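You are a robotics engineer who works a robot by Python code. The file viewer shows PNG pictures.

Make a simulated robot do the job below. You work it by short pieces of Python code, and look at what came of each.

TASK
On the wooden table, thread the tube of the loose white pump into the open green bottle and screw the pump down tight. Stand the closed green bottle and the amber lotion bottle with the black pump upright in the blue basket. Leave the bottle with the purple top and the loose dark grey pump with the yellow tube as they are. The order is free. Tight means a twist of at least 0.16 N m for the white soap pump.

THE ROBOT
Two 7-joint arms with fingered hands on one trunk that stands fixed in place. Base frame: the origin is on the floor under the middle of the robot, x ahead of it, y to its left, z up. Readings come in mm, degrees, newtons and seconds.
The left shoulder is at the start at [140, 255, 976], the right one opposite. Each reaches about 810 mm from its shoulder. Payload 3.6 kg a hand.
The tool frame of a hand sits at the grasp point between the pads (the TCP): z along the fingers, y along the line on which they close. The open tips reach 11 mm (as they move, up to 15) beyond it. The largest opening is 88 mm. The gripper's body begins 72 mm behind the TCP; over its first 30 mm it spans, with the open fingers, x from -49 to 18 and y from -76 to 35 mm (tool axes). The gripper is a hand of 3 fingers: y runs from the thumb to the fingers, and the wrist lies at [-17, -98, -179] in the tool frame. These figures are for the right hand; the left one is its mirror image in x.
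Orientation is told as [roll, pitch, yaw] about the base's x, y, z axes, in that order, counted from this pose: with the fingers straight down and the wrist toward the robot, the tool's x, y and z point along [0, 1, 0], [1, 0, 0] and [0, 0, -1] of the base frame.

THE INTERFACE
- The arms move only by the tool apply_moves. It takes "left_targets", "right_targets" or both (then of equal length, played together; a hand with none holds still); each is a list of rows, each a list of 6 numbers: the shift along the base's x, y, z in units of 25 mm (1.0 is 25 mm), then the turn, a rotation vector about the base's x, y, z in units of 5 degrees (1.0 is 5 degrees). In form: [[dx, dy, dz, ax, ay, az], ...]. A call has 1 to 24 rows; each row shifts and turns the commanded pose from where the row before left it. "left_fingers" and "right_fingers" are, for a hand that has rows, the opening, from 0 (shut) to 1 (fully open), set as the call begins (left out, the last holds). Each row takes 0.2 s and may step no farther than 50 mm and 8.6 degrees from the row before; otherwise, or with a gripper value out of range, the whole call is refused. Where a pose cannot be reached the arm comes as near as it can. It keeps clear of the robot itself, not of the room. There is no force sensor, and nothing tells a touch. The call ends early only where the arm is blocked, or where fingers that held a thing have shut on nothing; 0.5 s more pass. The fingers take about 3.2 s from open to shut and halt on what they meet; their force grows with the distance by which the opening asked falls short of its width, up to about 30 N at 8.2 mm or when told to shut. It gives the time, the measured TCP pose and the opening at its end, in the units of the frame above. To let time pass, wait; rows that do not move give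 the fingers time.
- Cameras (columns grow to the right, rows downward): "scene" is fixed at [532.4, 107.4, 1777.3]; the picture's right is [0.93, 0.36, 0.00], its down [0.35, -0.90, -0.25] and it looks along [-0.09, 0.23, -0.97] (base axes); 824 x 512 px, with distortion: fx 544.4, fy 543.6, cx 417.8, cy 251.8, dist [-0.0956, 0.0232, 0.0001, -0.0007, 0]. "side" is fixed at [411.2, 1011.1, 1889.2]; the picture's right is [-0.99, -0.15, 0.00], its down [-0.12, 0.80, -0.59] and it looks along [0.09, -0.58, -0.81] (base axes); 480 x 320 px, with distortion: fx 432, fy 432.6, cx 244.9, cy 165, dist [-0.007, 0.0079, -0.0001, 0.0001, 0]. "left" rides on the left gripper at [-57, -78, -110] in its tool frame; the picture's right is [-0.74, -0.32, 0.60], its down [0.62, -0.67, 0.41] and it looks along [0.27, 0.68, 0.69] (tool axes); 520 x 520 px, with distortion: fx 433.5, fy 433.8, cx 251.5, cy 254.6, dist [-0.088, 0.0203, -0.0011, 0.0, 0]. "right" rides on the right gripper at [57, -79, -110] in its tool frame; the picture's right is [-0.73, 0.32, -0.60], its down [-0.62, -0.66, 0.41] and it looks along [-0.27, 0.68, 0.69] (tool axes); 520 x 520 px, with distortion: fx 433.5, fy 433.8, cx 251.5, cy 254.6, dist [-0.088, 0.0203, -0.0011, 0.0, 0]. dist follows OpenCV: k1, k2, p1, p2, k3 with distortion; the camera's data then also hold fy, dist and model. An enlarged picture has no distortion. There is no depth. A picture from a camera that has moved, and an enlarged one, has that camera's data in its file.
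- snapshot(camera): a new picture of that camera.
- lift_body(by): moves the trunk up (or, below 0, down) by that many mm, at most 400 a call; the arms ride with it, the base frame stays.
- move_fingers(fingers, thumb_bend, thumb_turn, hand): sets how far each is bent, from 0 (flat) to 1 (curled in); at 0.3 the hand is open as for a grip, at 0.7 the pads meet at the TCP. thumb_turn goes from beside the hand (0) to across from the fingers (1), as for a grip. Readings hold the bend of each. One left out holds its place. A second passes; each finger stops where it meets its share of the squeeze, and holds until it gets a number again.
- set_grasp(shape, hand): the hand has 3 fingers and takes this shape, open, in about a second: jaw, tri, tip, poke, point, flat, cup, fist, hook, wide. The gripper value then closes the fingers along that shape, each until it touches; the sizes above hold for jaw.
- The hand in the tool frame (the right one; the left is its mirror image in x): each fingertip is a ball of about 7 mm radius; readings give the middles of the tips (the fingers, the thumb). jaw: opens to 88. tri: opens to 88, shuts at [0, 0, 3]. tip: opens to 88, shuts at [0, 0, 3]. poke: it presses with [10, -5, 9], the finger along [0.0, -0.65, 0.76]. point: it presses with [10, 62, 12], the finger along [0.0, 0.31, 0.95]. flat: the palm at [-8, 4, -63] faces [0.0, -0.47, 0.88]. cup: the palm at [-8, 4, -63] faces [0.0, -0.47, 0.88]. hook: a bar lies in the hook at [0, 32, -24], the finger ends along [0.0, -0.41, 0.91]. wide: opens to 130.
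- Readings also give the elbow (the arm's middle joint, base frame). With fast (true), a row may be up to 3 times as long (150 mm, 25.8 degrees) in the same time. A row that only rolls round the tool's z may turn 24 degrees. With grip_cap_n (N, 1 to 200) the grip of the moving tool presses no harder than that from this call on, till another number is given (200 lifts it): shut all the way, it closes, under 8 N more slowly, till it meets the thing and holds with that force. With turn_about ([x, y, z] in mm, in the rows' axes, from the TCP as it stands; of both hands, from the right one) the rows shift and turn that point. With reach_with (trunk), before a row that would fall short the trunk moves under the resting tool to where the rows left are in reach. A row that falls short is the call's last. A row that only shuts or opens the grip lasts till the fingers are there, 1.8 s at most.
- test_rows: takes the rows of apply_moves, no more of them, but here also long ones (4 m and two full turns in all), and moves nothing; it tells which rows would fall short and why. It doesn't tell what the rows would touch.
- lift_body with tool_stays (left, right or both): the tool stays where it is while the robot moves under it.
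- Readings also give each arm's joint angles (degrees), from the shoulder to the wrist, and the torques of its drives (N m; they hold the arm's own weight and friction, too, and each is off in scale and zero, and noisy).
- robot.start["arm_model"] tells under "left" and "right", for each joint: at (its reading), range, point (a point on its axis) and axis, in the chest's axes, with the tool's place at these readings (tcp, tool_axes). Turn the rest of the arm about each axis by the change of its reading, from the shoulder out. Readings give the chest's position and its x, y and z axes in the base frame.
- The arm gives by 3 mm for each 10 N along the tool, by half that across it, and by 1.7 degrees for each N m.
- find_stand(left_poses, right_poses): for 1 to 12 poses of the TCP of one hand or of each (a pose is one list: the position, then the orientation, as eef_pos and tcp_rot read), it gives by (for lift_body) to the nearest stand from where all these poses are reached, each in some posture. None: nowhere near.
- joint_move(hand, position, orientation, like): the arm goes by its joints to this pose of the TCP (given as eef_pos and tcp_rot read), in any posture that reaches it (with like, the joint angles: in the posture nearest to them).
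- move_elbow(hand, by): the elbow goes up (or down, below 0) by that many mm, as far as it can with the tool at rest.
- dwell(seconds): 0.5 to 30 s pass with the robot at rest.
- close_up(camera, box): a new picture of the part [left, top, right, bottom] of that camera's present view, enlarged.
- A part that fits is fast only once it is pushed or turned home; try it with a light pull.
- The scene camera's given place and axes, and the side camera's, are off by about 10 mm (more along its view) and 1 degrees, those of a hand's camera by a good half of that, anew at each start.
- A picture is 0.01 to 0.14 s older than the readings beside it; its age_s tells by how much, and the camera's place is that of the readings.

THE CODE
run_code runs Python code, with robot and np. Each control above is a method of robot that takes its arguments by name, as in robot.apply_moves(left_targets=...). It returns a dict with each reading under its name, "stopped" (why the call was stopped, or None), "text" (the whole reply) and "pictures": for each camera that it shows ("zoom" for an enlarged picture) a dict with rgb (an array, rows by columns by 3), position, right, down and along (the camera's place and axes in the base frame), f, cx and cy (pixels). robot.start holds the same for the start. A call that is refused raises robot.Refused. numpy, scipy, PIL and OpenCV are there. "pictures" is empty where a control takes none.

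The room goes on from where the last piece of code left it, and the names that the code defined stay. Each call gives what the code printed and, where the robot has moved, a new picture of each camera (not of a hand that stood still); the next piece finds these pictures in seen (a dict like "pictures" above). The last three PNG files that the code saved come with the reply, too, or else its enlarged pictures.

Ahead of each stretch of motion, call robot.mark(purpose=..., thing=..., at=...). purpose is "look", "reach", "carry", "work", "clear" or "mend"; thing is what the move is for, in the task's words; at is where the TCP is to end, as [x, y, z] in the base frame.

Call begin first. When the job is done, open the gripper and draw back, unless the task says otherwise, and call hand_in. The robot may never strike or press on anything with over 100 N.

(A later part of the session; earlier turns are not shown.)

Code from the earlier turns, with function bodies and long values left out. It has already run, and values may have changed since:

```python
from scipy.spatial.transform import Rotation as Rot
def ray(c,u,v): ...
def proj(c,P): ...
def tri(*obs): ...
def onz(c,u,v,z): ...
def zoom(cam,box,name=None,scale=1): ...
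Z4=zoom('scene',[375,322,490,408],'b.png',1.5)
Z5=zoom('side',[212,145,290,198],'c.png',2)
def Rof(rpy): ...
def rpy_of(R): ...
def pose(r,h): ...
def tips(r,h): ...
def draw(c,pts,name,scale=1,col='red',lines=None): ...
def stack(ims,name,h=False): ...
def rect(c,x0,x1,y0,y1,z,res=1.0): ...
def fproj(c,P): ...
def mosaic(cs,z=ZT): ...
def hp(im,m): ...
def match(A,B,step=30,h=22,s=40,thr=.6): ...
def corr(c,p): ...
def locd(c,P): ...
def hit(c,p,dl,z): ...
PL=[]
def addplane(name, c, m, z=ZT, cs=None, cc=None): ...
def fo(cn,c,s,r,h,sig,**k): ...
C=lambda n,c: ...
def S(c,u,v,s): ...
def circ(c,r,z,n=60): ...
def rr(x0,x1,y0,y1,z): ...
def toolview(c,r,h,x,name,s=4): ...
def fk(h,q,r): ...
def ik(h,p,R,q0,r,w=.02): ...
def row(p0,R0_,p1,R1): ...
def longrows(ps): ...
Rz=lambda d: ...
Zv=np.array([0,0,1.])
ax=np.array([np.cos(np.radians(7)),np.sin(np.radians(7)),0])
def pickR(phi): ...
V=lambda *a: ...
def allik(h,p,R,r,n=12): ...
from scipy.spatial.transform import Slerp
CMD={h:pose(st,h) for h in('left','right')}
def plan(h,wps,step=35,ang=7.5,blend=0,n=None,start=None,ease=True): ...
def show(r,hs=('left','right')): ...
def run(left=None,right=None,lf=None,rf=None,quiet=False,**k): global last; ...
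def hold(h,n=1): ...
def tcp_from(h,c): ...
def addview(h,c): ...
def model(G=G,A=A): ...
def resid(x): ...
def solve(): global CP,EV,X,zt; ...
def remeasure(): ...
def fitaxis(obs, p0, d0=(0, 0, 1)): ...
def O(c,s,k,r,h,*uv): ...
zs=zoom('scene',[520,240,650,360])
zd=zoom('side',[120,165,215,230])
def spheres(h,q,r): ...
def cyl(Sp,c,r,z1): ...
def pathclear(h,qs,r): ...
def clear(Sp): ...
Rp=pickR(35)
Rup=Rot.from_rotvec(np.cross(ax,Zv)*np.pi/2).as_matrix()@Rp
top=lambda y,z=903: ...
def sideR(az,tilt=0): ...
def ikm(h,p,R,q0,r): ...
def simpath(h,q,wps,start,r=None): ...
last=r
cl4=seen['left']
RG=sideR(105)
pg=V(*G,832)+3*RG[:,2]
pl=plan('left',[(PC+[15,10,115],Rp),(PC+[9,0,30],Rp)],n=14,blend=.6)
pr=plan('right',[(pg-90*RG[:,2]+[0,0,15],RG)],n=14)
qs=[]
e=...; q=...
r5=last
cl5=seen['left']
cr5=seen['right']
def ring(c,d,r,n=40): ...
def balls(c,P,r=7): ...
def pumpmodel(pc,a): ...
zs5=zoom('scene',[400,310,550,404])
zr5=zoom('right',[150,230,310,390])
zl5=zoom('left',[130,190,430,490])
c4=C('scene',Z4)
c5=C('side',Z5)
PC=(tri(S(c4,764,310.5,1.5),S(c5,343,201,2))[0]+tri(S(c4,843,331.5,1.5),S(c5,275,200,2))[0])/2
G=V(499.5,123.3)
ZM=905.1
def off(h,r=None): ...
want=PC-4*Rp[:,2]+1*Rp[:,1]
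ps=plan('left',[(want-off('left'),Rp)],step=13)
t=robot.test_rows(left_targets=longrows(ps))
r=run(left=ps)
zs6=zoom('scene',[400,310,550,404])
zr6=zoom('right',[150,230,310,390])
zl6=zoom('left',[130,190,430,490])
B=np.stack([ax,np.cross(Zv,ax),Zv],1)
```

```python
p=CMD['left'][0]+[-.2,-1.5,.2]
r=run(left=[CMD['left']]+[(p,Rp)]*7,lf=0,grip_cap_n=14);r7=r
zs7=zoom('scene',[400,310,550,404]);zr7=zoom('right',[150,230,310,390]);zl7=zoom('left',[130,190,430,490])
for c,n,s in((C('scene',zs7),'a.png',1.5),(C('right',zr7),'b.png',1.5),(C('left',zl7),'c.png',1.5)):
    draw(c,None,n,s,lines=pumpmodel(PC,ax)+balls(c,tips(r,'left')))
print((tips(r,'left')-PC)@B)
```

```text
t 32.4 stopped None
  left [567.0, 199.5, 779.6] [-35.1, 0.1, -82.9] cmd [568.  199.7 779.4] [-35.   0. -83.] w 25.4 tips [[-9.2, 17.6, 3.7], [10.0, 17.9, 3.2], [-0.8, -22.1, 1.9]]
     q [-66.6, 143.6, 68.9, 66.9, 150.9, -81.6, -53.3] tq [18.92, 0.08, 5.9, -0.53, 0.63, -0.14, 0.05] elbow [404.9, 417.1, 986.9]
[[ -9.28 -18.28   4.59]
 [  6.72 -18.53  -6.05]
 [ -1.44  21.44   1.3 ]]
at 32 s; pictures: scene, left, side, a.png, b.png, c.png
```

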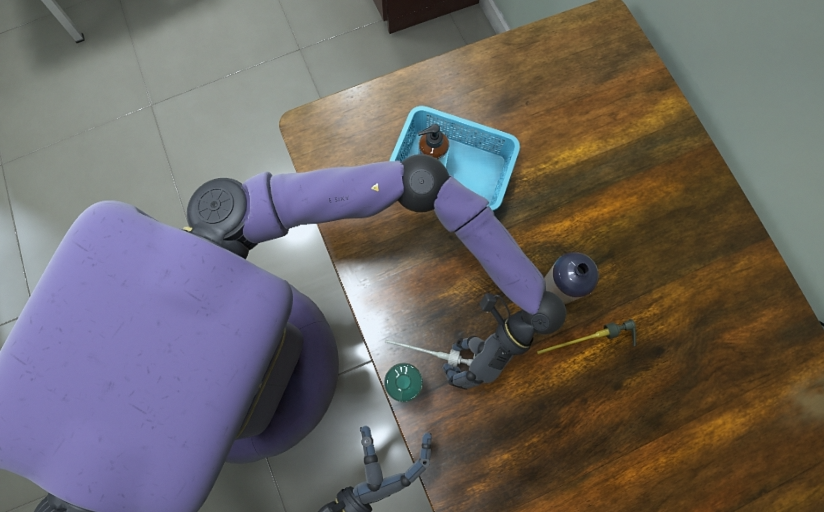

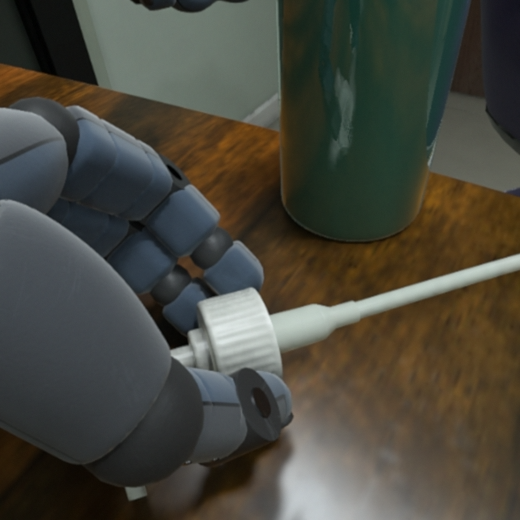

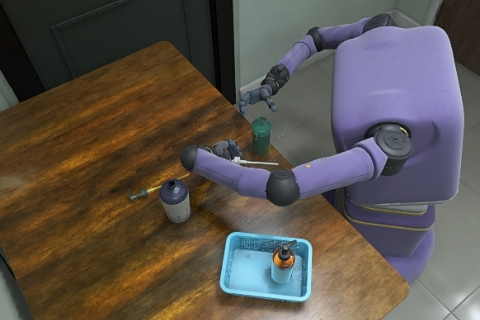

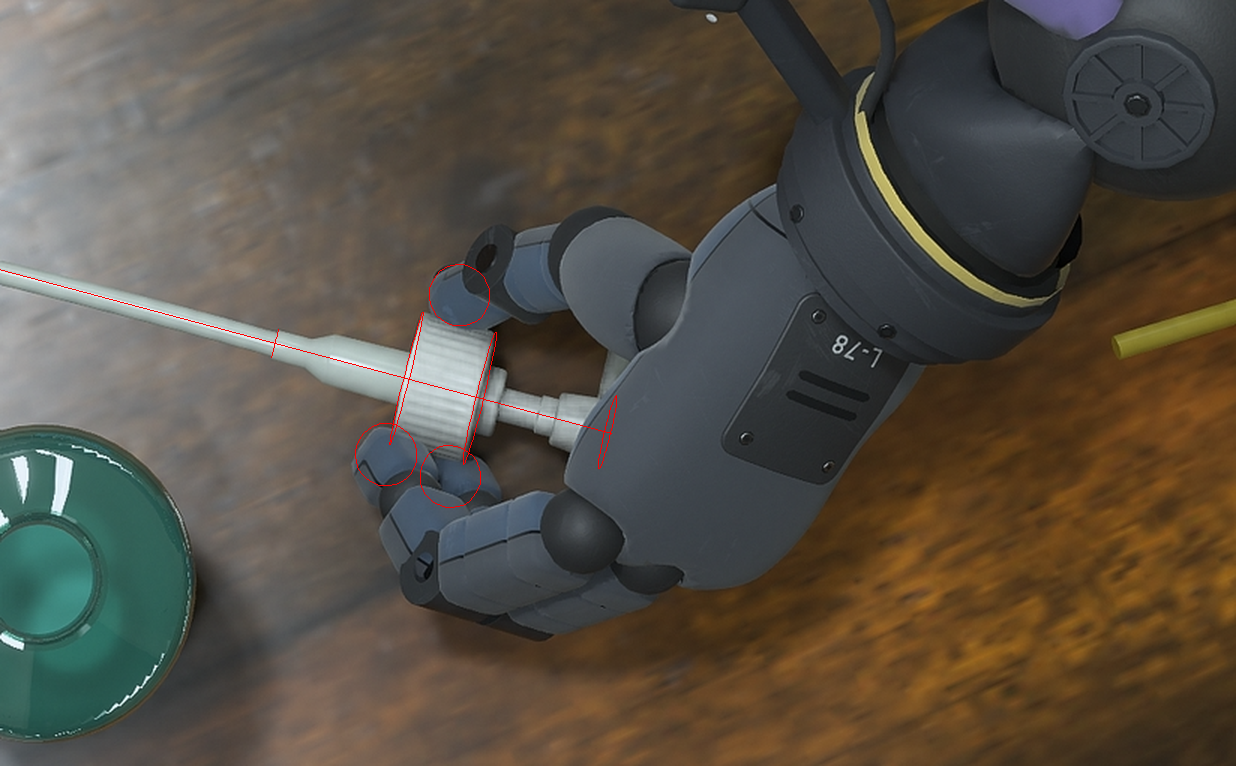

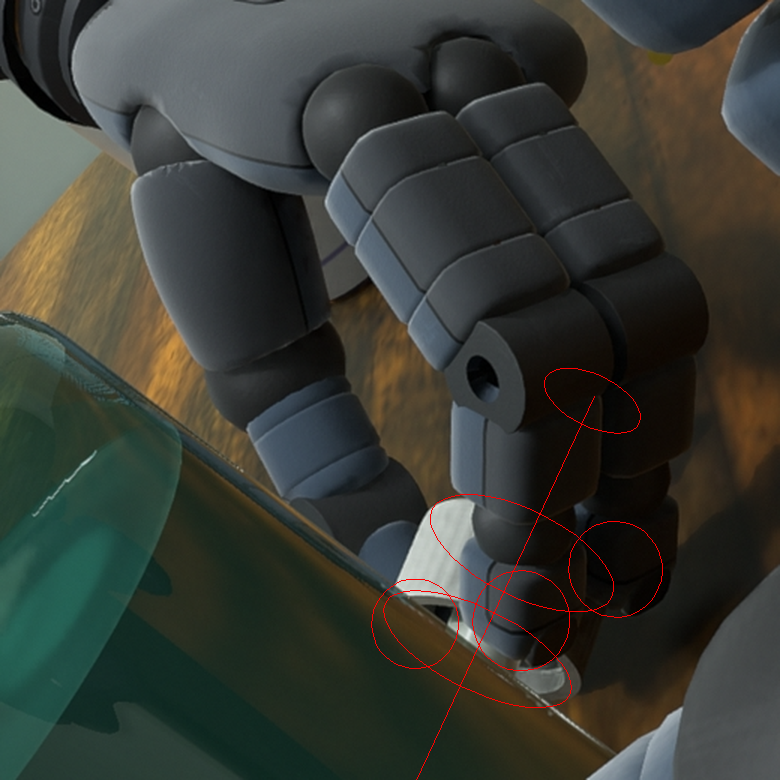

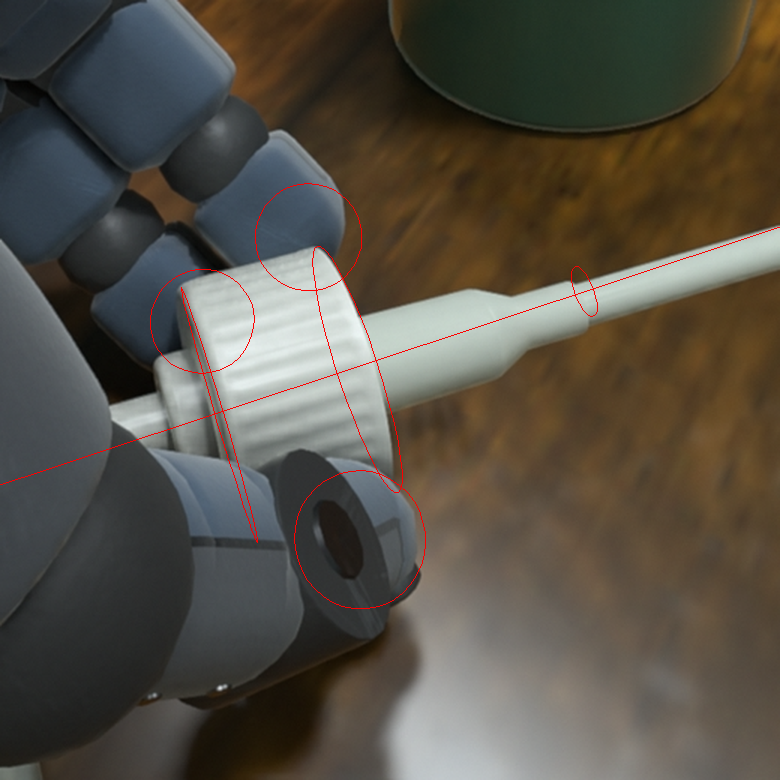

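```python
p7,R7=pose(r7,'left');p7=(p7+tcp_from('left',zl7)[0])/2
a7=V(np.cos(np.radians(8.8)),np.sin(np.radians(8.8)),0.005);a7/=np.linalg.norm(a7)
cT=R7.T@(PC+[0,.3,0]-p7);aT=R7.T@a7;print(cT,aT)
def upright(R,a):
    v=R@a;rv=np.cross(v,Zv);rv=rv/np.linalg.norm(rv)*np.arccos(v@Zv);return Rot.from_rotvec(rv).as_matrix()@R
RI=upright(Rz(-25)@Rup,aT);print(rpy_of(RI))
pI=V(*G,ZM+131.6+24)-RI@cT
robot.mark(purpose='carry',thing='white pump',at=[float(x) for x in V(*G,903)-RI@cT])
sl=Slerp([0,1],Rot.from_matrix([Rp,RI]))
pl=plan('left',[(V(566,201,840),Rp),(V(540,190,1050),sl(.75).as_matrix()),(pI,RI)],n=20,blend=.8)
pg=V(*G,829)+3*RG[:,2]
pr=hold('right',9)+plan('right',[(pg-off('right'),RG)],n=11)[1:]
q=np.array(last['left_joint angles'])
for (p_,R_),(p2,_) in zip(pl,pr):
    q,e=ik('left',p_,R_,q,last);c_=p_+R_@cT;tube=np.c_[np.linspace(c_,c_-131.6*(R_@aT),15),np.full(15,3)]
    print(p_.round(),tube[-1,:3].round(),round(clear(tube)['green']),q.round(),pathclear('left',[q],last),p2.round())
t=robot.test_rows(left_targets=longrows(pl),right_targets=longrows(pr));print(t['text']);print(np.abs(np.linalg.norm(np.array(longrows(pl))[:,3:],axis=1)).max()*5)
```

```text
[ 0.68 -1.37  2.05] [ 0.81 -0.03 -0.58]
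[  54.62    1.7  -108.01]
[568. 200. 779.] [437. 181. 776.] 32 [-66. 145.  66.  65. 153. -82. -55.] {'purple': 21, 'amber': 71, 'green': 32, 'basket': 118} [521.  40. 847.]
[568. 200. 792.] [437. 181. 789.] 32 [-65. 144.  67.  66. 153. -83. -54.] {'purple': 27, 'amber': 71, 'green': 32, 'basket': 123} [521.  40. 847.]
[567. 200. 817.] [436. 182. 814.] 32 [-62. 144.  68.  67. 153. -84. -52.] {'purple': 44, 'amber': 74, 'green': 31, 'basket': 133} [521.  40. 847.]
[565. 200. 840.] [434. 182. 835.] 33 [-60. 143.  69.  68. 153. -85. -50.] {'purple': 60, 'amber': 77, 'green': 30, 'basket': 142} [521.  40. 847.]
[563. 200. 859.] [433. 184. 842.] 34 [-57. 140.  70.  73. 151. -83. -50.] {'purple': 83, 'amber': 78, 'green': 27, 'basket': 150} [521.  40. 847.]
[561. 199. 876.] [433. 186. 847.] 35 [-55. 138.  72.  77. 149. -80. -51.] {'purple': 106, 'amber': 80, 'green': 24, 'basket': 155} [521.  40. 847.]
[559. 198. 893.] [434. 188. 852.] 36 [-52. 136.  73.  81. 147. -78. -52.] {'purple': 128, 'amber': 84, 'green': 23, 'basket': 160} [521.  40. 847.]
[557. 197. 910.] [436. 189. 857.] 36 [-49. 134.  74.  84. 145. -76. -53.] {'purple': 148, 'amber': 88, 'green': 29, 'basket': 164} [521.  40. 847.]
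[555. 196. 927.] [440. 191. 863.] 36 [-47. 133.  75.  88. 143. -74. -54.] {'purple': 166, 'amber': 93, 'green': 39, 'basket': 167} [521.  40. 847.]
[553. 196. 944.] [444. 192. 869.] 38 [-45. 131.  76.  91. 141. -72. -54.] {'purple': 184, 'amber': 98, 'green': 45, 'basket': 171} [521.  40. 847.]
[551. 195. 960.] [449. 193. 876.] 41 [-43. 130.  77.  93. 140. -71. -56.] {'purple': 190, 'amber': 102, 'green': 55, 'basket': 174} [520.  44. 846.]
[549. 194. 977.] [456. 193. 884.] 43 [-41. 128.  79.  96. 138. -69. -57.] {'purple': 197, 'amber': 107, 'green': 67, 'basket': 177} [518.  53. 844.]
[547. 193. 994.] [463. 194. 892.] 44 [-39. 127.  80.  98. 137. -68. -58.] {'purple': 205, 'amber': 111, 'green': 80, 'basket': 180} [516.  62. 842.]
[ 545.  192. 1011.] [470. 194. 901.] 44 [-37. 126.  81. 100. 135. -66. -59.] {'purple': 215, 'amber': 115, 'green': 94, 'basket': 182} [513.  71. 840.]
[ 542.  190. 1027.] [479. 193. 911.] 45 [-35. 124.  82. 102. 134. -64. -61.] {'purple': 226, 'amber': 119, 'green': 108, 'basket': 184} [511.  79. 837.]
[ 538.  186. 1040.] [486. 189. 919.] 46 [-34. 123.  83. 105. 132. -62. -62.] {'purple': 238, 'amber': 122, 'green': 119, 'basket': 186} [509.  88. 835.]
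[ 532.  177. 1049.] [491. 179. 924.] 43 [-33. 122.  84. 109. 130. -58. -62.] {'purple': 252, 'amber': 125, 'green': 125, 'basket': 187} [506.  97. 833.]
[ 523.  163. 1054.] [494. 165. 925.] 31 [-31. 121.  84. 113. 127. -54. -61.] {'purple': 269, 'amber': 127, 'green': 128, 'basket': 188} [504. 105. 831.]
[ 513.  147. 1057.] [496. 149. 926.] 19 [-30. 121.  84. 118. 123. -49. -59.] {'purple': 286, 'amber': 131, 'green': 130, 'basket': 190} [502. 114. 829.]
[ 502.  131. 1060.] [498. 132. 928.] 17 [-28. 121.  84. 123. 118. -44. -57.] {'purple': 303, 'amber': 135, 'green': 133, 'basket': 193} [500. 123. 827.]
[ 497.  123. 1061.] [500. 123. 929.] 18 [-27. 121.  83. 125. 115. -42. -55.] {'purple': 312, 'amber': 138, 'green': 135, 'basket': 195} [499. 127. 826.]
every row is in reach
left fingertips at the last pose, as now bent (base frame): [[488.0, 107.0, 1051.0], [499.0, 102.0, 1067.0], [505.0, 143.0, 1060.0]]
right fingertips at the last pose, as now bent (base frame): [[546.0, 142.0, 839.0], [546.0, 142.0, 819.0], [448.0, 114.0, 828.0]]
5.56222363238283
at 32 s; pictures: scene, side
```

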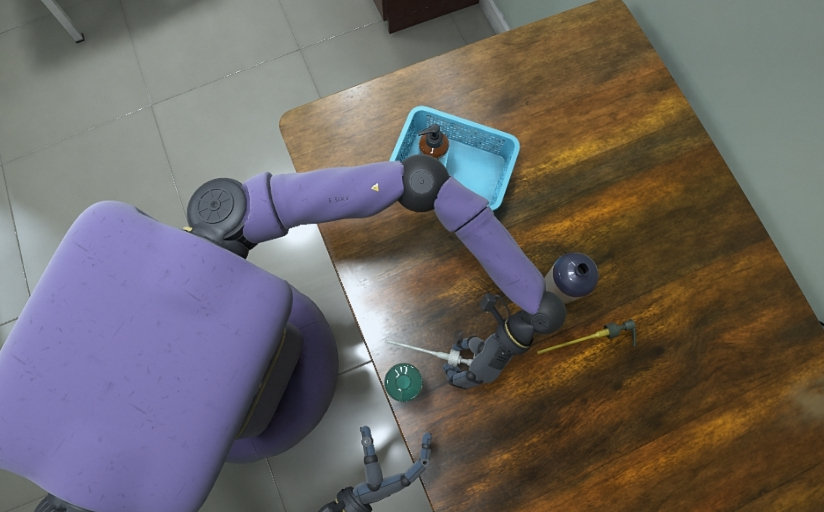

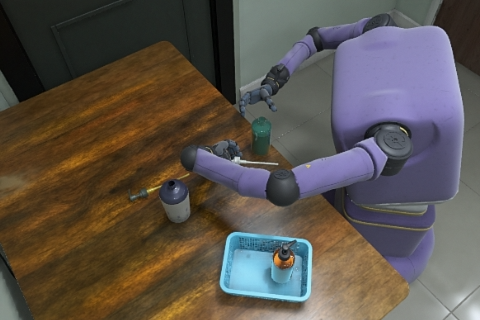

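```python
r=run(left=pl[:4]);r8=r
zs8=zoom('scene',[375,310,525,404]);zl8=zoom('left',[130,130,520,520]);zd8=zoom('side',[210,110,300,180])
p8,R8=pose(r,'left')
for c,n,s in((C('scene',zs8),'a.png',1.5),(C('side',zd8),'b.png',2),(C('left',zl8),'c.png',2)):
    draw(c,None,n,s,lines=pumpmodel(p8+R8@cT,R8@aT))
```

```text
t 33.6 stopped None
  left [564.8, 201.8, 839.3] [-34.2, -0.3, -83.3] cmd [565.2 200.3 839.5] [-34.1  -0.2 -83.2] w 25.1 tips [[-9.2, 17.6, 3.7], [10.0, 17.9, 3.2], [-0.8, -22.1, 1.9]]
     q [-60.2, 141.8, 70.1, 69.9, 152.0, -84.8, -48.8] tq [18.39, 1.15, 6.46, -0.86, 0.68, 0.0, 0.1] elbow [400.2, 425.2, 1017.3]
at 34 s; pictures: scene, left, side, a.png, b.png, c.png
```

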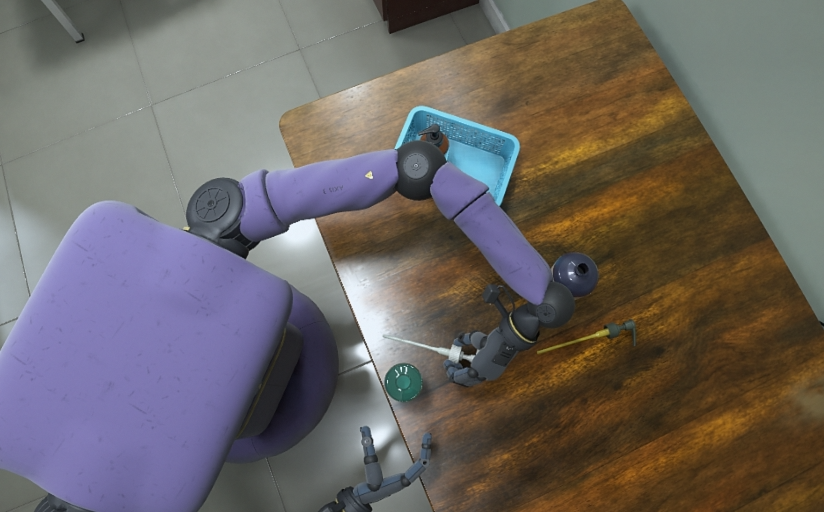

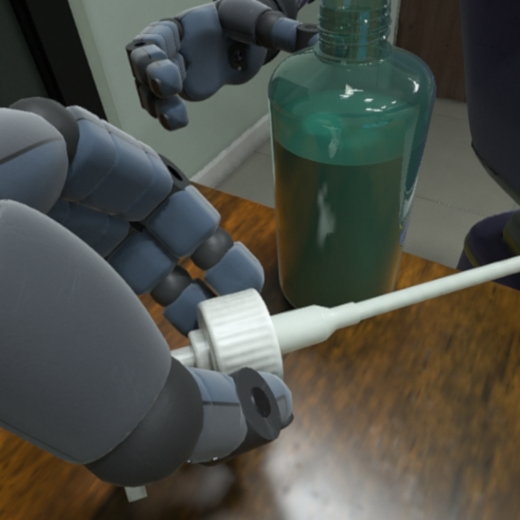

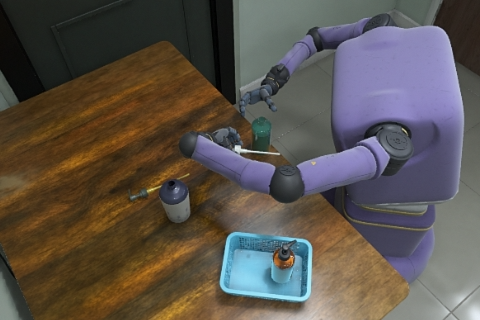

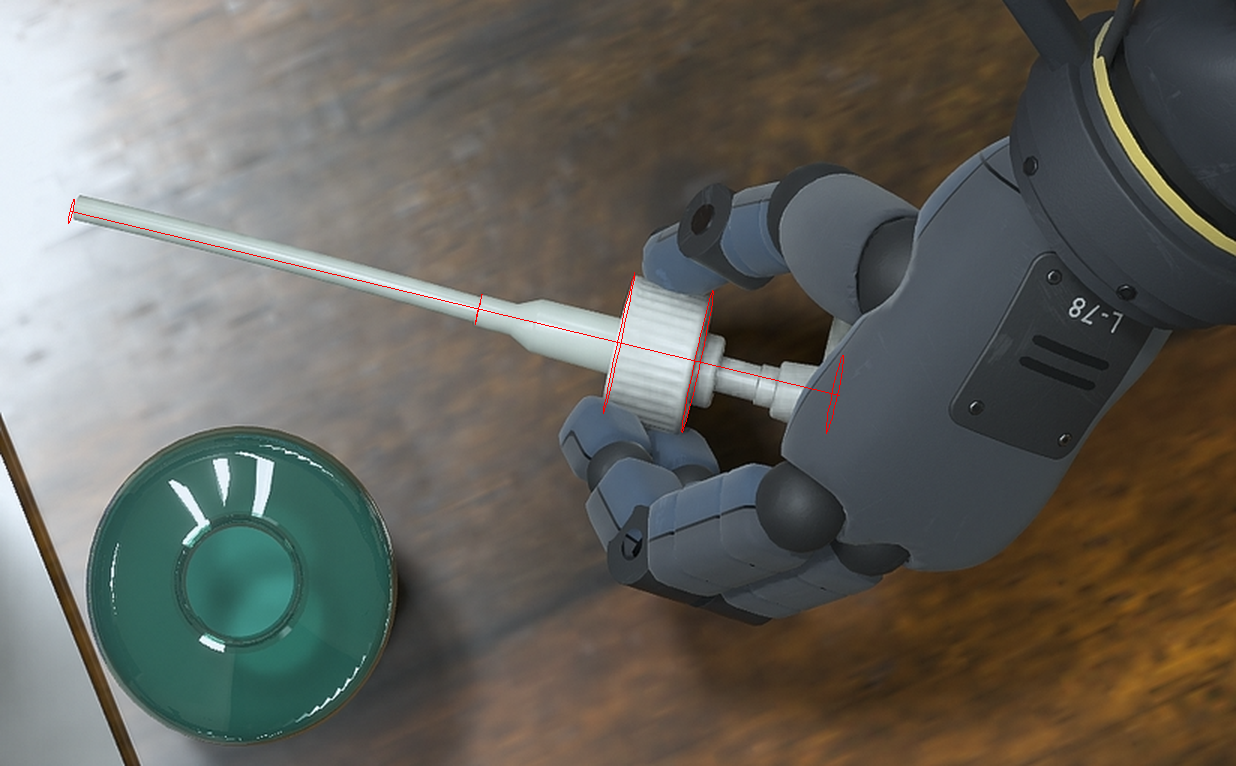

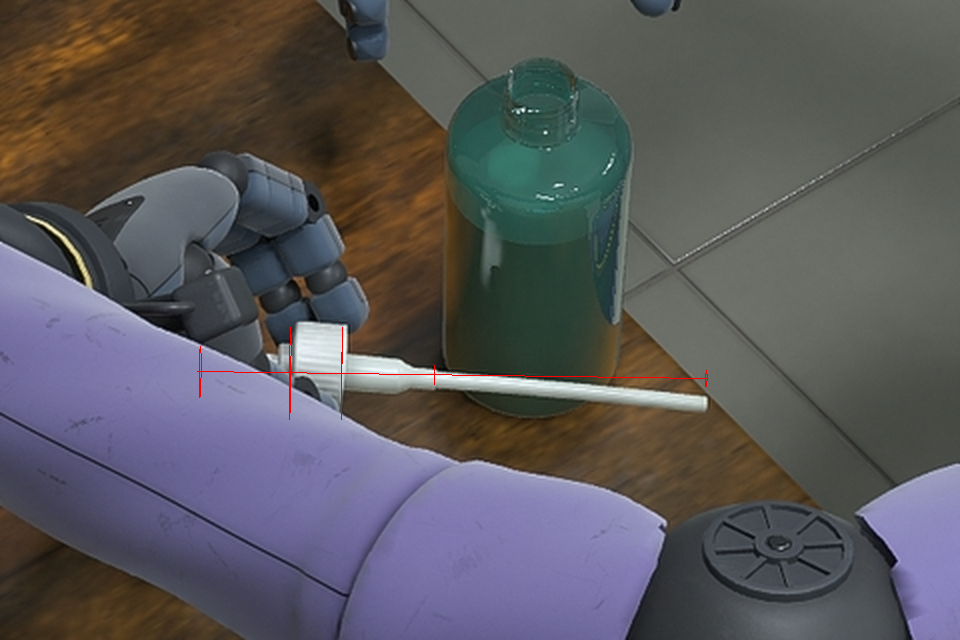

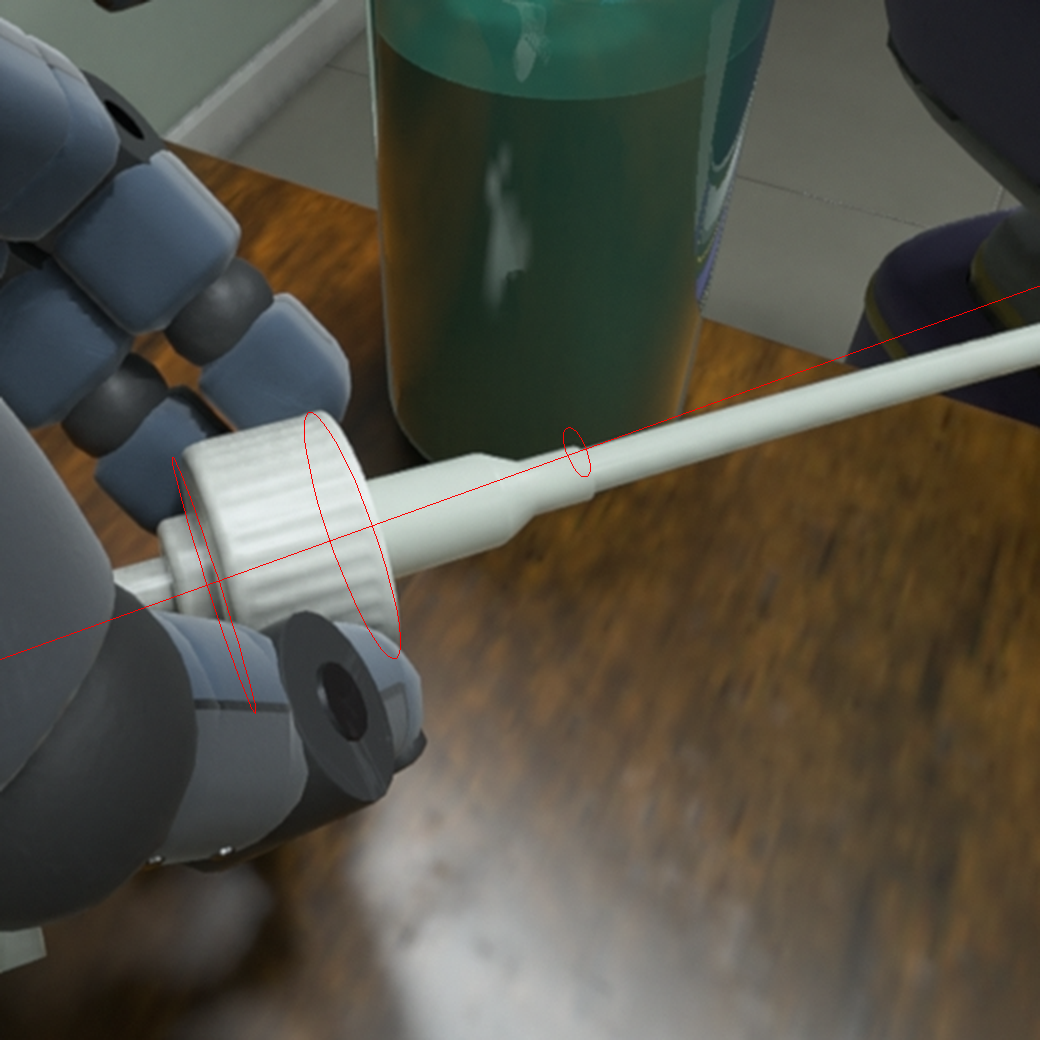

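```python
s_,d_,l_=C('scene',zs8),C('side',zd8),C('left',zl8)
tip,e1=tri(S(s_,77,208,1.5),S(d_,707,404,2));ts,e2=tri(S(s_,478,310,1.5),S(d_,440,379,2),S(l_,585,472,2))
cb,e3=tri(S(s_,619,345,1.5),S(d_,346,371,2));ct,e4=tri(S(s_,698,363,1.5),S(d_,293,368,2))
print(tip,e1,ts,e2,cb,e3,ct,e4)
un=lambda v:v/np.linalg.norm(v)
cc=(cb+ct)/2
print('cT',R8.T@(cc-p8),'tube dir',R8.T@un(cc-tip)*100,'body dir',R8.T@un(ct-ts)*100)
cT=R8.T@(cc-p8);tT=R8.T@(tip-p8);aT=un(R8.T@un(cc-tip)+R8.T@un(ct-ts))
RI=upright(Rz(-25)@Rup,aT);print(rpy_of(RI))
pI=V(*G,ZM+22)-RI@tT
sl=Slerp([0,1],Rot.from_matrix([Rp,RI]))
pl=plan('left',[(V(540,190,1050),sl(.75).as_matrix()),(pI,RI)],n=16,blend=.8)
pg=V(*G,829)+1*RG[:,2]-2.5*RG[:,1]
pr=hold('right',5)+plan('right',[(pg-off('right'),RG)],n=11)[1:]
t=robot.test_rows(left_targets=longrows(pl),right_targets=longrows(pr));print(t['text'])
if 'short' not in t['text']:
    r=run(left=pl,right=pr);r9=r
    zs9=zoom('scene',[330,335,480,429]);zr9=zoom('right',[0,60,240,300]);zd9=zoom('side',[210,80,310,170])
    p9,R9=pose(r,'left')
    gm=lambda G:[circ(G,32,z) for z in (zt+3,875)]+[circ(G,12,z) for z in (ZM,ZM-17.5)]
    for c,n,s in((C('scene',zs9),'a.png',1.5),(C('side',zd9),'b.png',2),(C('right',zr9),'c.png',2)):
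        draw(c,None,n,s,lines=pumpmodel(p9+R9@cT,R9@aT)+gm(G)+balls(c,tips(r,'right')))
```

```text
[433.24 185.93 823.32] [0.5, 0.5] [523.53 197.35 833.36] [0.9, 1.1, 0.9] [554.85 201.17 837.91] [0.8, 0.8] [572.24 203.8  839.58] [0.5, 0.5]
cT [-0.66 -0.83  1.11] tube dir [ 75.58  -0.87 -65.47] body dir [ 74.98  -1.4  -66.15]
[  48.84    0.65 -108.03]
every row is in reach
left fingertips at the last pose, as now bent (base frame): [[490.0, 107.0, 1051.0], [502.0, 102.0, 1066.0], [507.0, 143.0, 1059.0]]
right fingertips at the last pose, as now bent (base frame): [[544.0, 140.0, 839.0], [544.0, 140.0, 819.0], [446.0, 111.0, 828.0]]
t 37.8 stopped None
  left [499.2, 123.0, 1062.6] [48.8, 0.8, -108.1] cmd [ 499.3  122.1 1060.6] [  48.8    0.6 -108. ] w 25.1 tips [[-9.1, 16.9, 2.5], [10.0, 17.9, 3.2], [-0.8, -22.1, 1.9]]
     q [-27.4, 123.6, 84.4, 121.1, 121.2, -46.2, -55.6] tq [9.68, 5.07, 5.03, -3.19, -0.03, 0.49, 0.14] elbow [284.2, 501.6, 1110.7]
  right [496.0, 124.2, 828.5] [90.1, 0.0, 14.7] cmd [496.4 124.3 826. ] [90.  0. 15.] w 87.9 tips [[9.6, 51.0, 3.1], [-10.6, 50.4, 2.4], [0.4, -50.2, 1.1]]
     q [55.0, 18.9, -61.6, 111.3, -146.5, 19.3, -80.9] tq [10.9, -1.35, 4.09, 3.74, 0.05, -0.85, 0.02] elbow [333.2, -331.1, 740.9]
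at 38 s; pictures: scene, right, left, side, a.png, b.png, c.png
```

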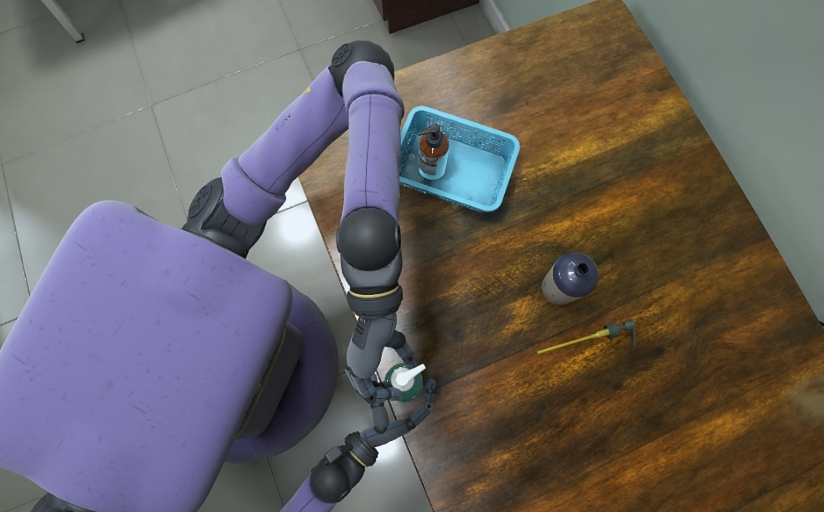

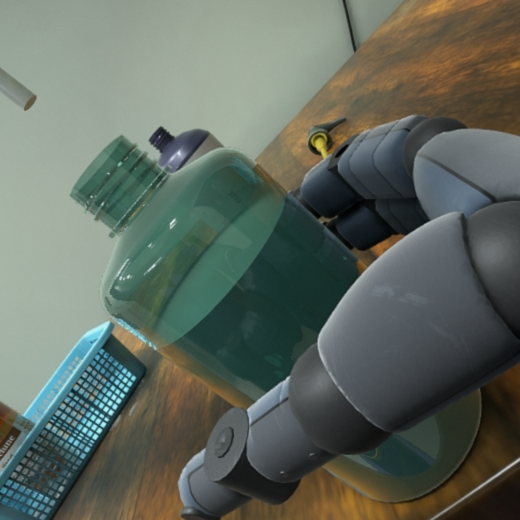

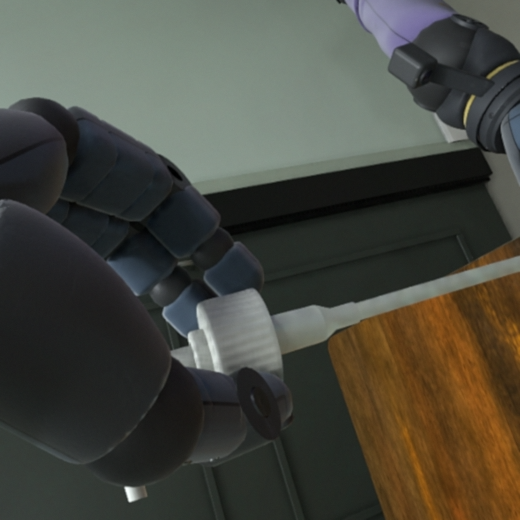

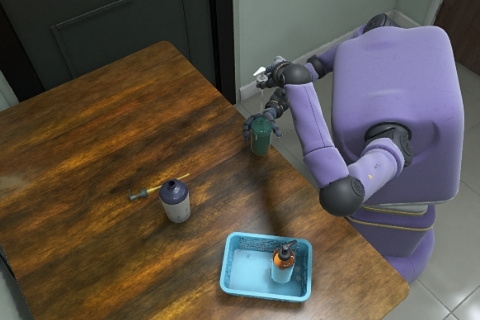

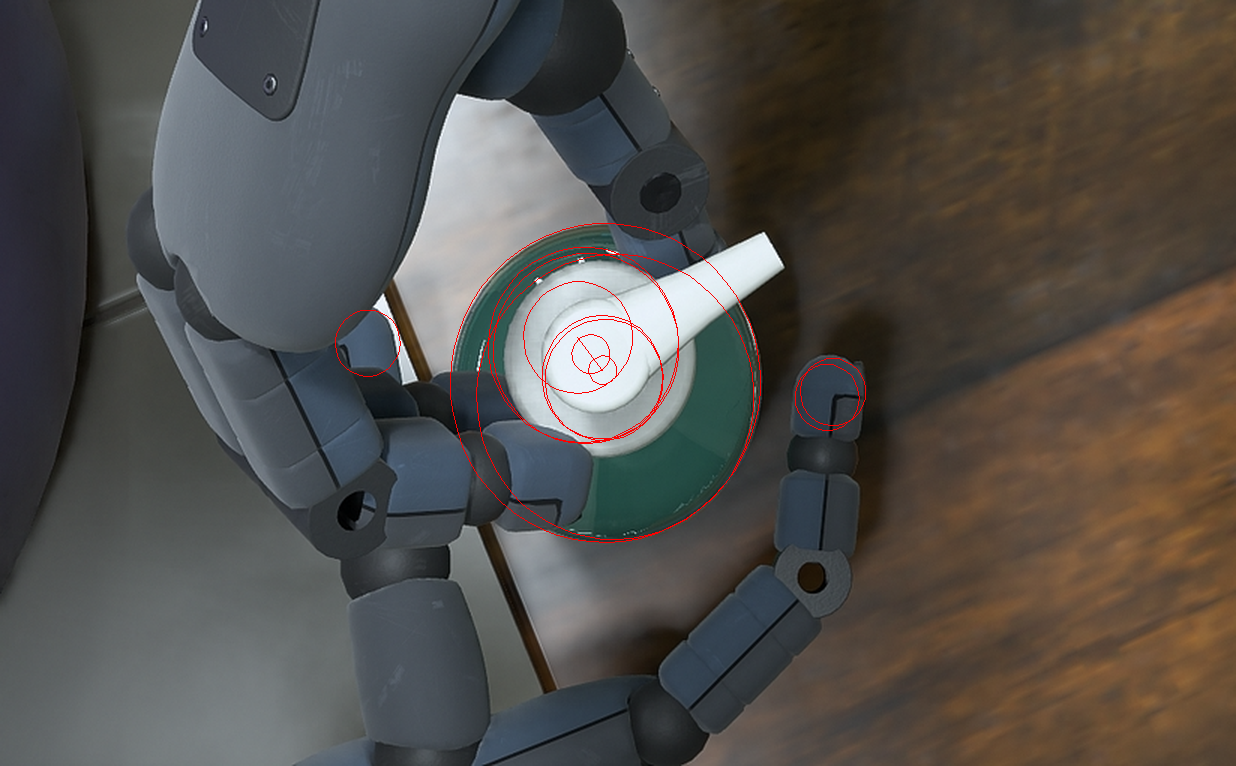

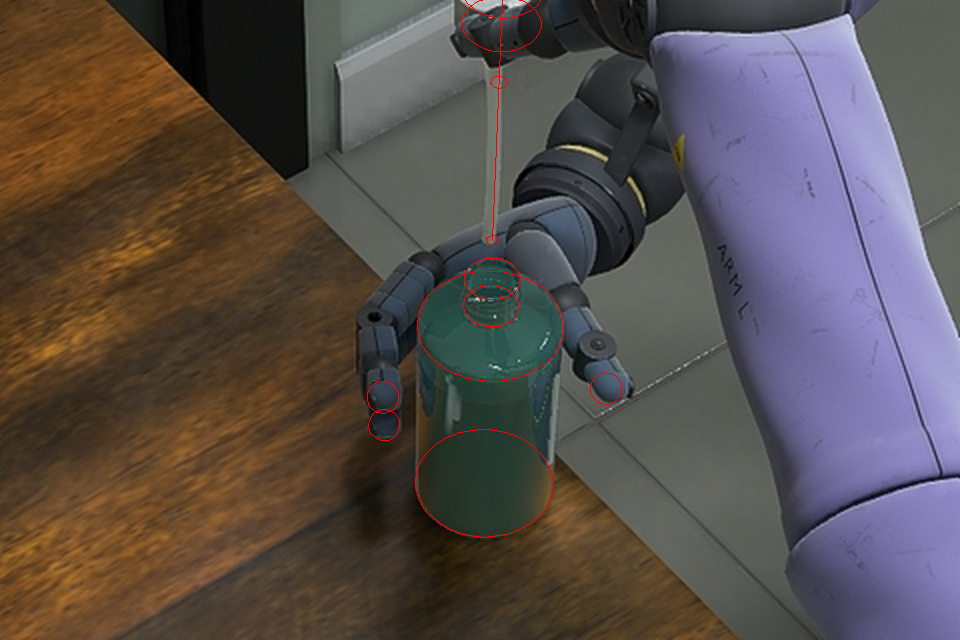

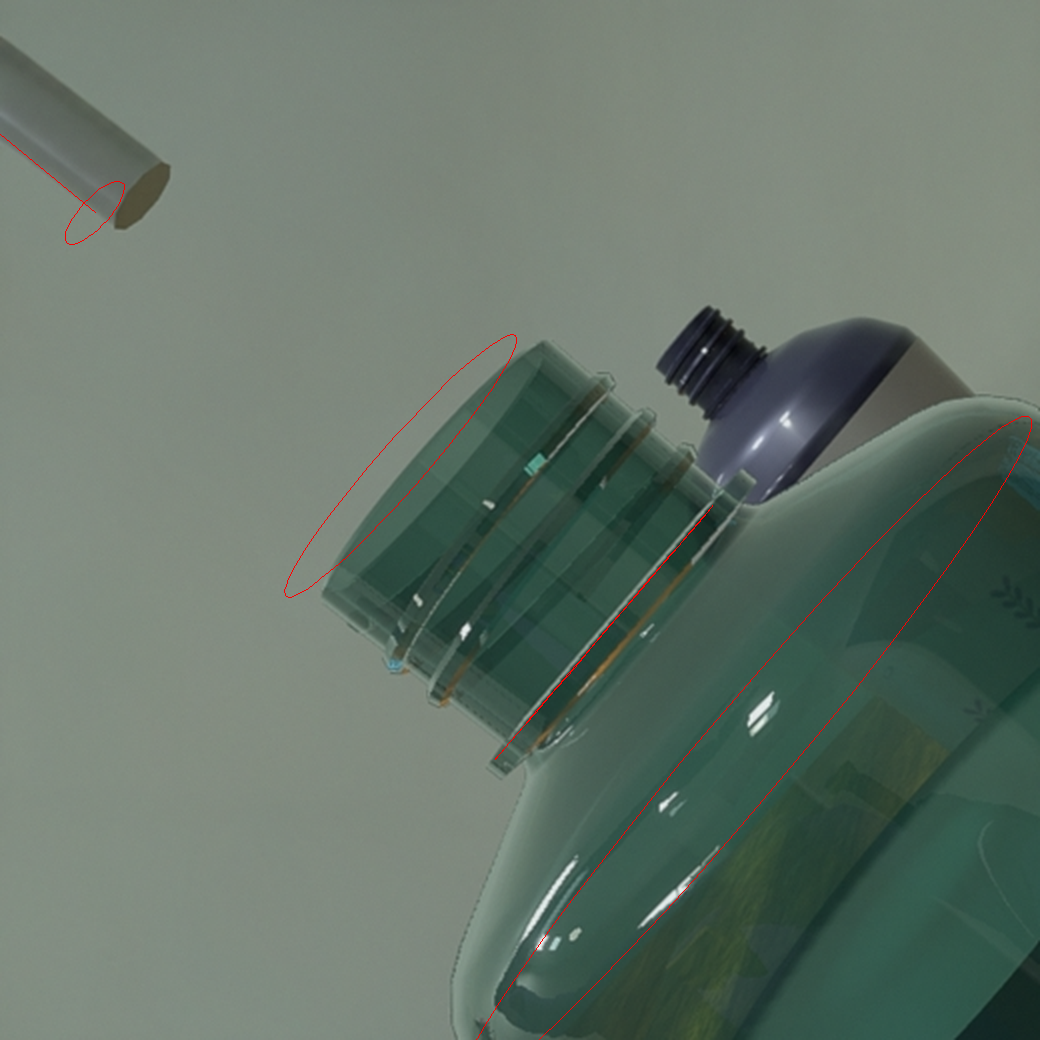

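```python
robot.mark(purpose='reach',thing='green bottle',at=[float(x) for x in pg])
r=run(right=hold('right',4),rf=0,grip_cap_n=18);r10=r
def look3(lines=None):
    global zs,zr,zd
    zs=zoom('scene',[340,340,470,421]);zr=zoom('right',[0,60,240,300]);zd=zoom('side',[220,85,305,160])
    ims=[draw(c,None,None,s,lines=lines) for c,s in((C('scene',zs),1.5),(C('side',zd),2),(C('right',zr),2))]
    for im,n in zip(ims,'abc'): im.save(n+'.png')
look3(gm(G))
```

```text
t 40.4 stopped None
  right [496.0, 124.4, 828.6] [90.1, 0.0, 14.7] cmd [496.4 124.3 826. ] [90.  0. 15.] w 56.3 tips [[9.6, 37.9, 3.8], [-10.2, 37.2, 4.1], [-0.4, -34.0, 2.3]]
     q [55.1, 18.9, -61.7, 111.3, -146.4, 19.2, -80.9] tq [10.55, -1.32, 4.42, 3.83, -0.02, -0.74, 0.05] elbow [331.1, -329.4, 741.7]
at 40 s; pictures: scene, right, side, a.png, b.png, c.png
```

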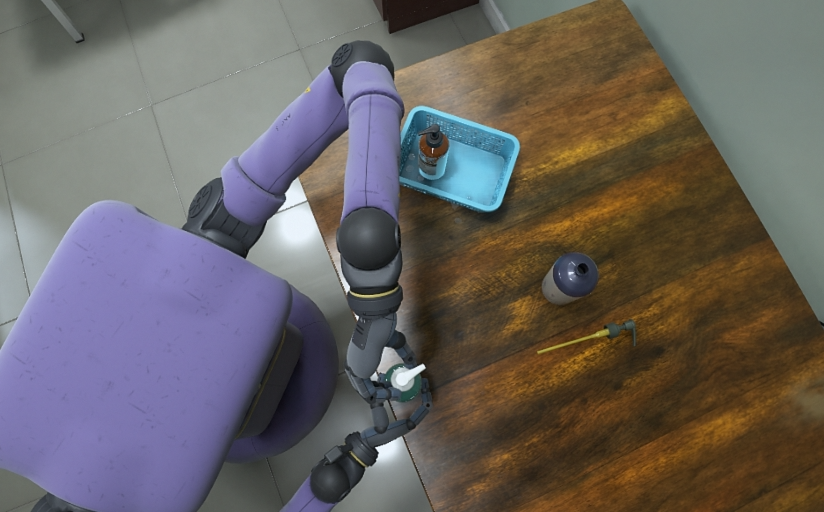

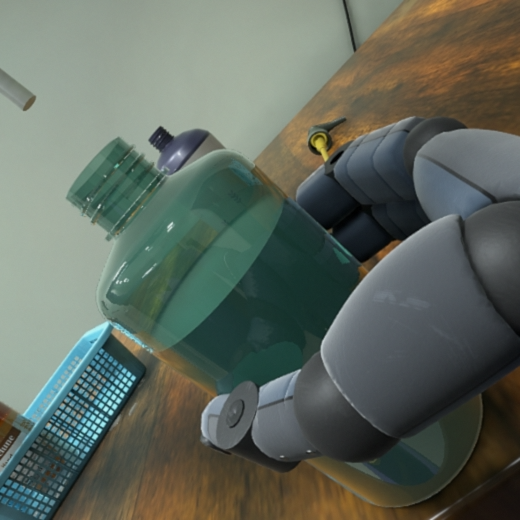

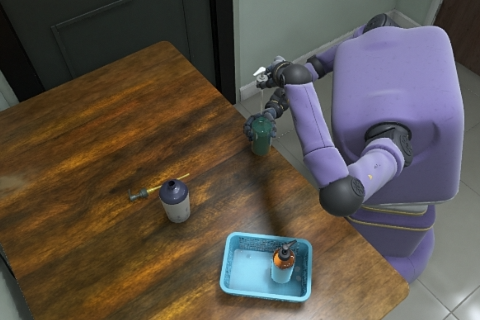

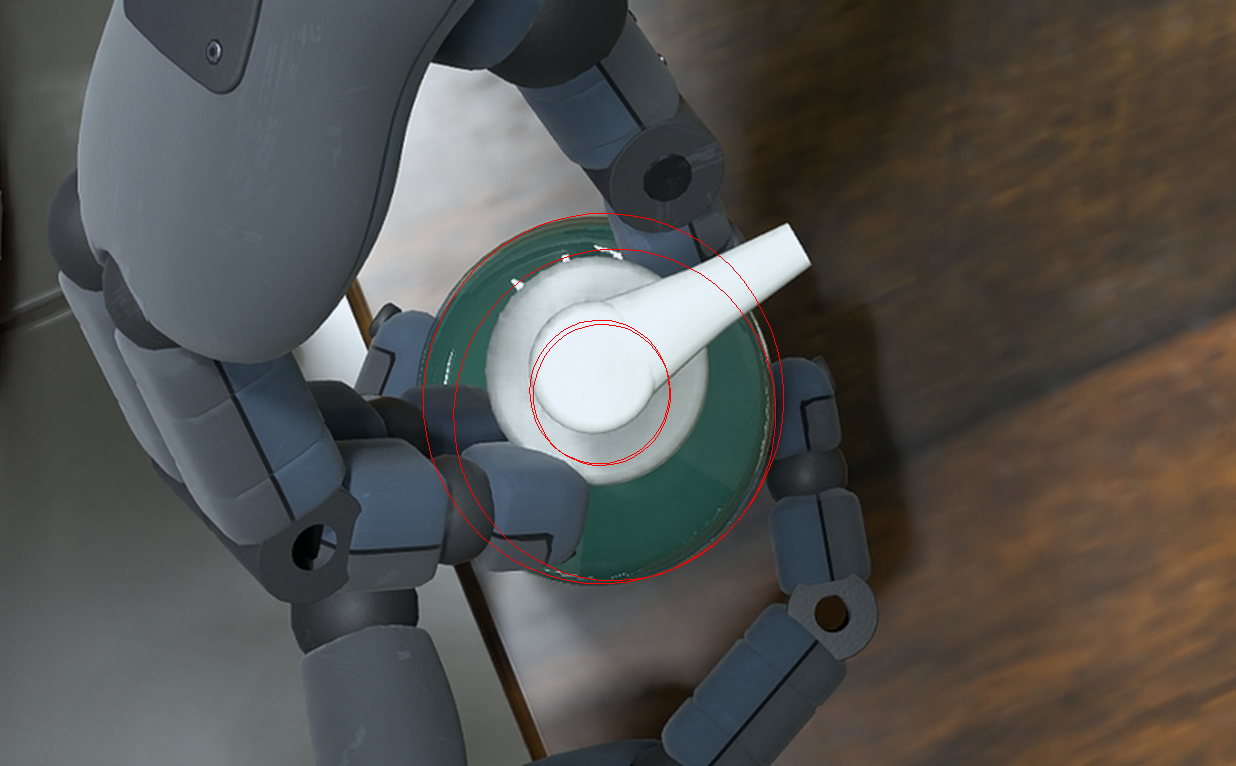

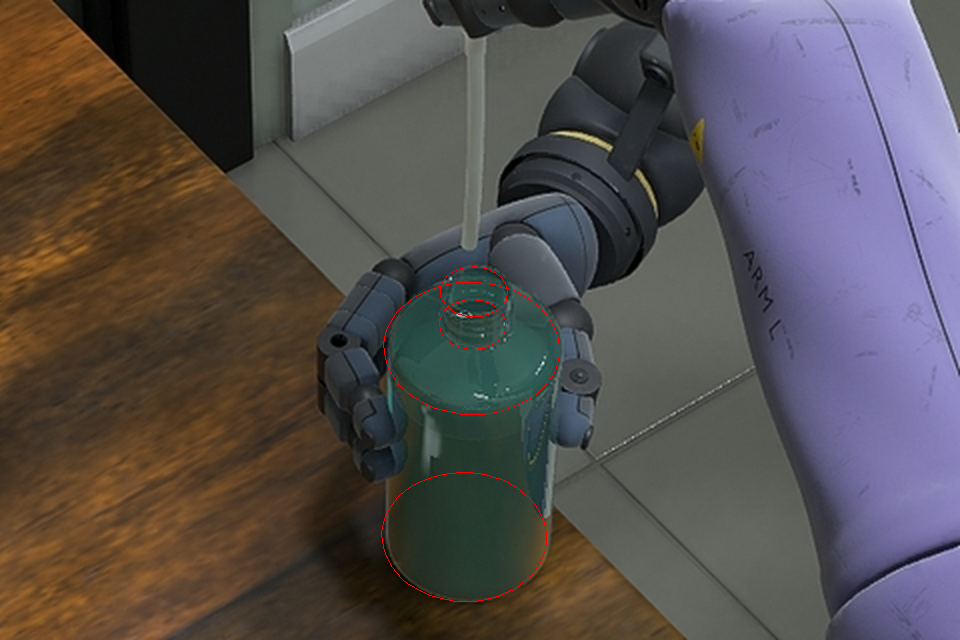

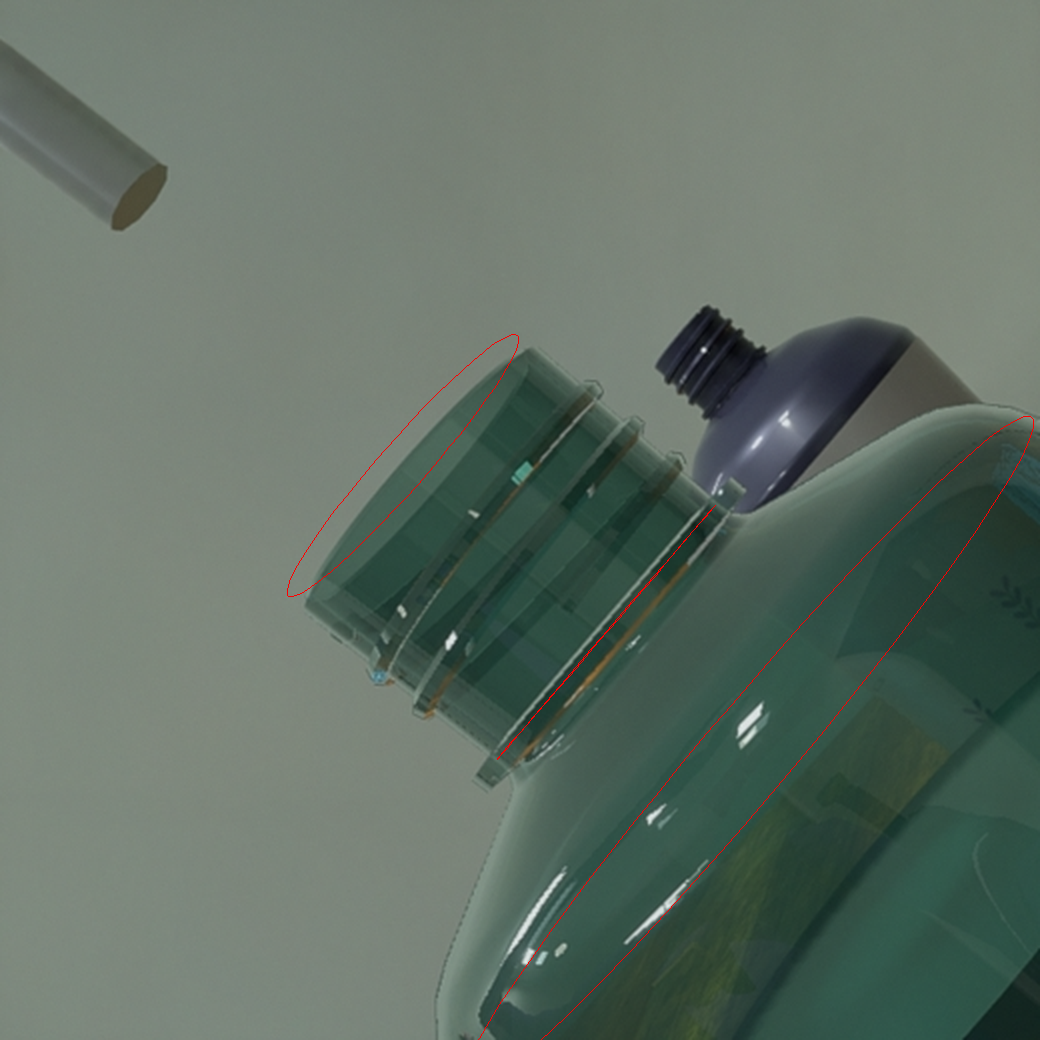

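```python
s_,d_,r_=C('scene',zs),C('side',zd),C('right',zr)
mouth,e1=tri(S(r_,418,476,2),S(d_,478,292,2));tip,e2=tri(S(r_,139,198,2),S(d_,469,245,2))
p10,R10=pose(r10,'left');zc=(p10+R10@cT)[2]
col=onz(*S(s_,597,370,1.5),zc+8.7);head=onz(*S(s_,594,372,1.5),zc+39);body=onz(*S(s_,598,401,1.5),872)
print('mouth',mouth,e1,'tip',tip,e2,'collar',col,'head',head,'body',body,'pred',p10+R10@cT,p10+R10@tT)
G=(mouth[:2]+body[:2])/2;ZM=mouth[2]
d=G-col[:2];print(d)
assert np.linalg.norm(tip[:2]+d-G)<4
robot.mark(purpose='carry',thing='white pump',at=[float(x) for x in V(*G,903)])
p=CMD['left'][0]
ps=plan('left',[(p+[d[0],d[1],-15],RI),(p+[d[0],d[1],-(tip[2]+131.6-8.7-ZM-7)],RI)],step=14)
t=robot.test_rows(left_targets=longrows(ps));print(t['text'])
if 'short' not in t['text']:
    r=run(left=ps);r11=r;look3()
```

```text
mouth [498.42 121.75 903.69] [0.3, 0.3] tip [501.97 122.78 928.45] [0.1, 0.1] collar [ 503.21  122.6  1069.99] head [ 503.95  121.49 1100.29] body [498.81 122.35 872.  ] pred [ 499.85  123.78 1061.29] [499.41 124.65 929.03]
[-4.6  -0.55]
every row is in reach
left fingertips at the last pose, as now bent (base frame): [[486.0, 107.0, 910.0], [498.0, 102.0, 925.0], [503.0, 142.0, 918.0]]
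t 43.3 stopped None
  left [494.2, 123.0, 919.7] [48.8, 0.6, -108.1] cmd [494.7 121.6 919.9] [  48.8    0.6 -108. ] w 25.1 tips [[-9.1, 16.9, 2.5], [9.3, 17.6, 2.8], [-0.8, -22.1, 1.9]]
     q [-36.8, 118.4, 69.6, 137.0, 93.0, -29.4, -44.2] tq [9.87, 4.19, 5.15, -2.08, 0.08, 0.4, 0.05] elbow [288.1, 516.4, 1064.5]
at 43 s; pictures: scene, left, side, a.png, b.png, c.png
```

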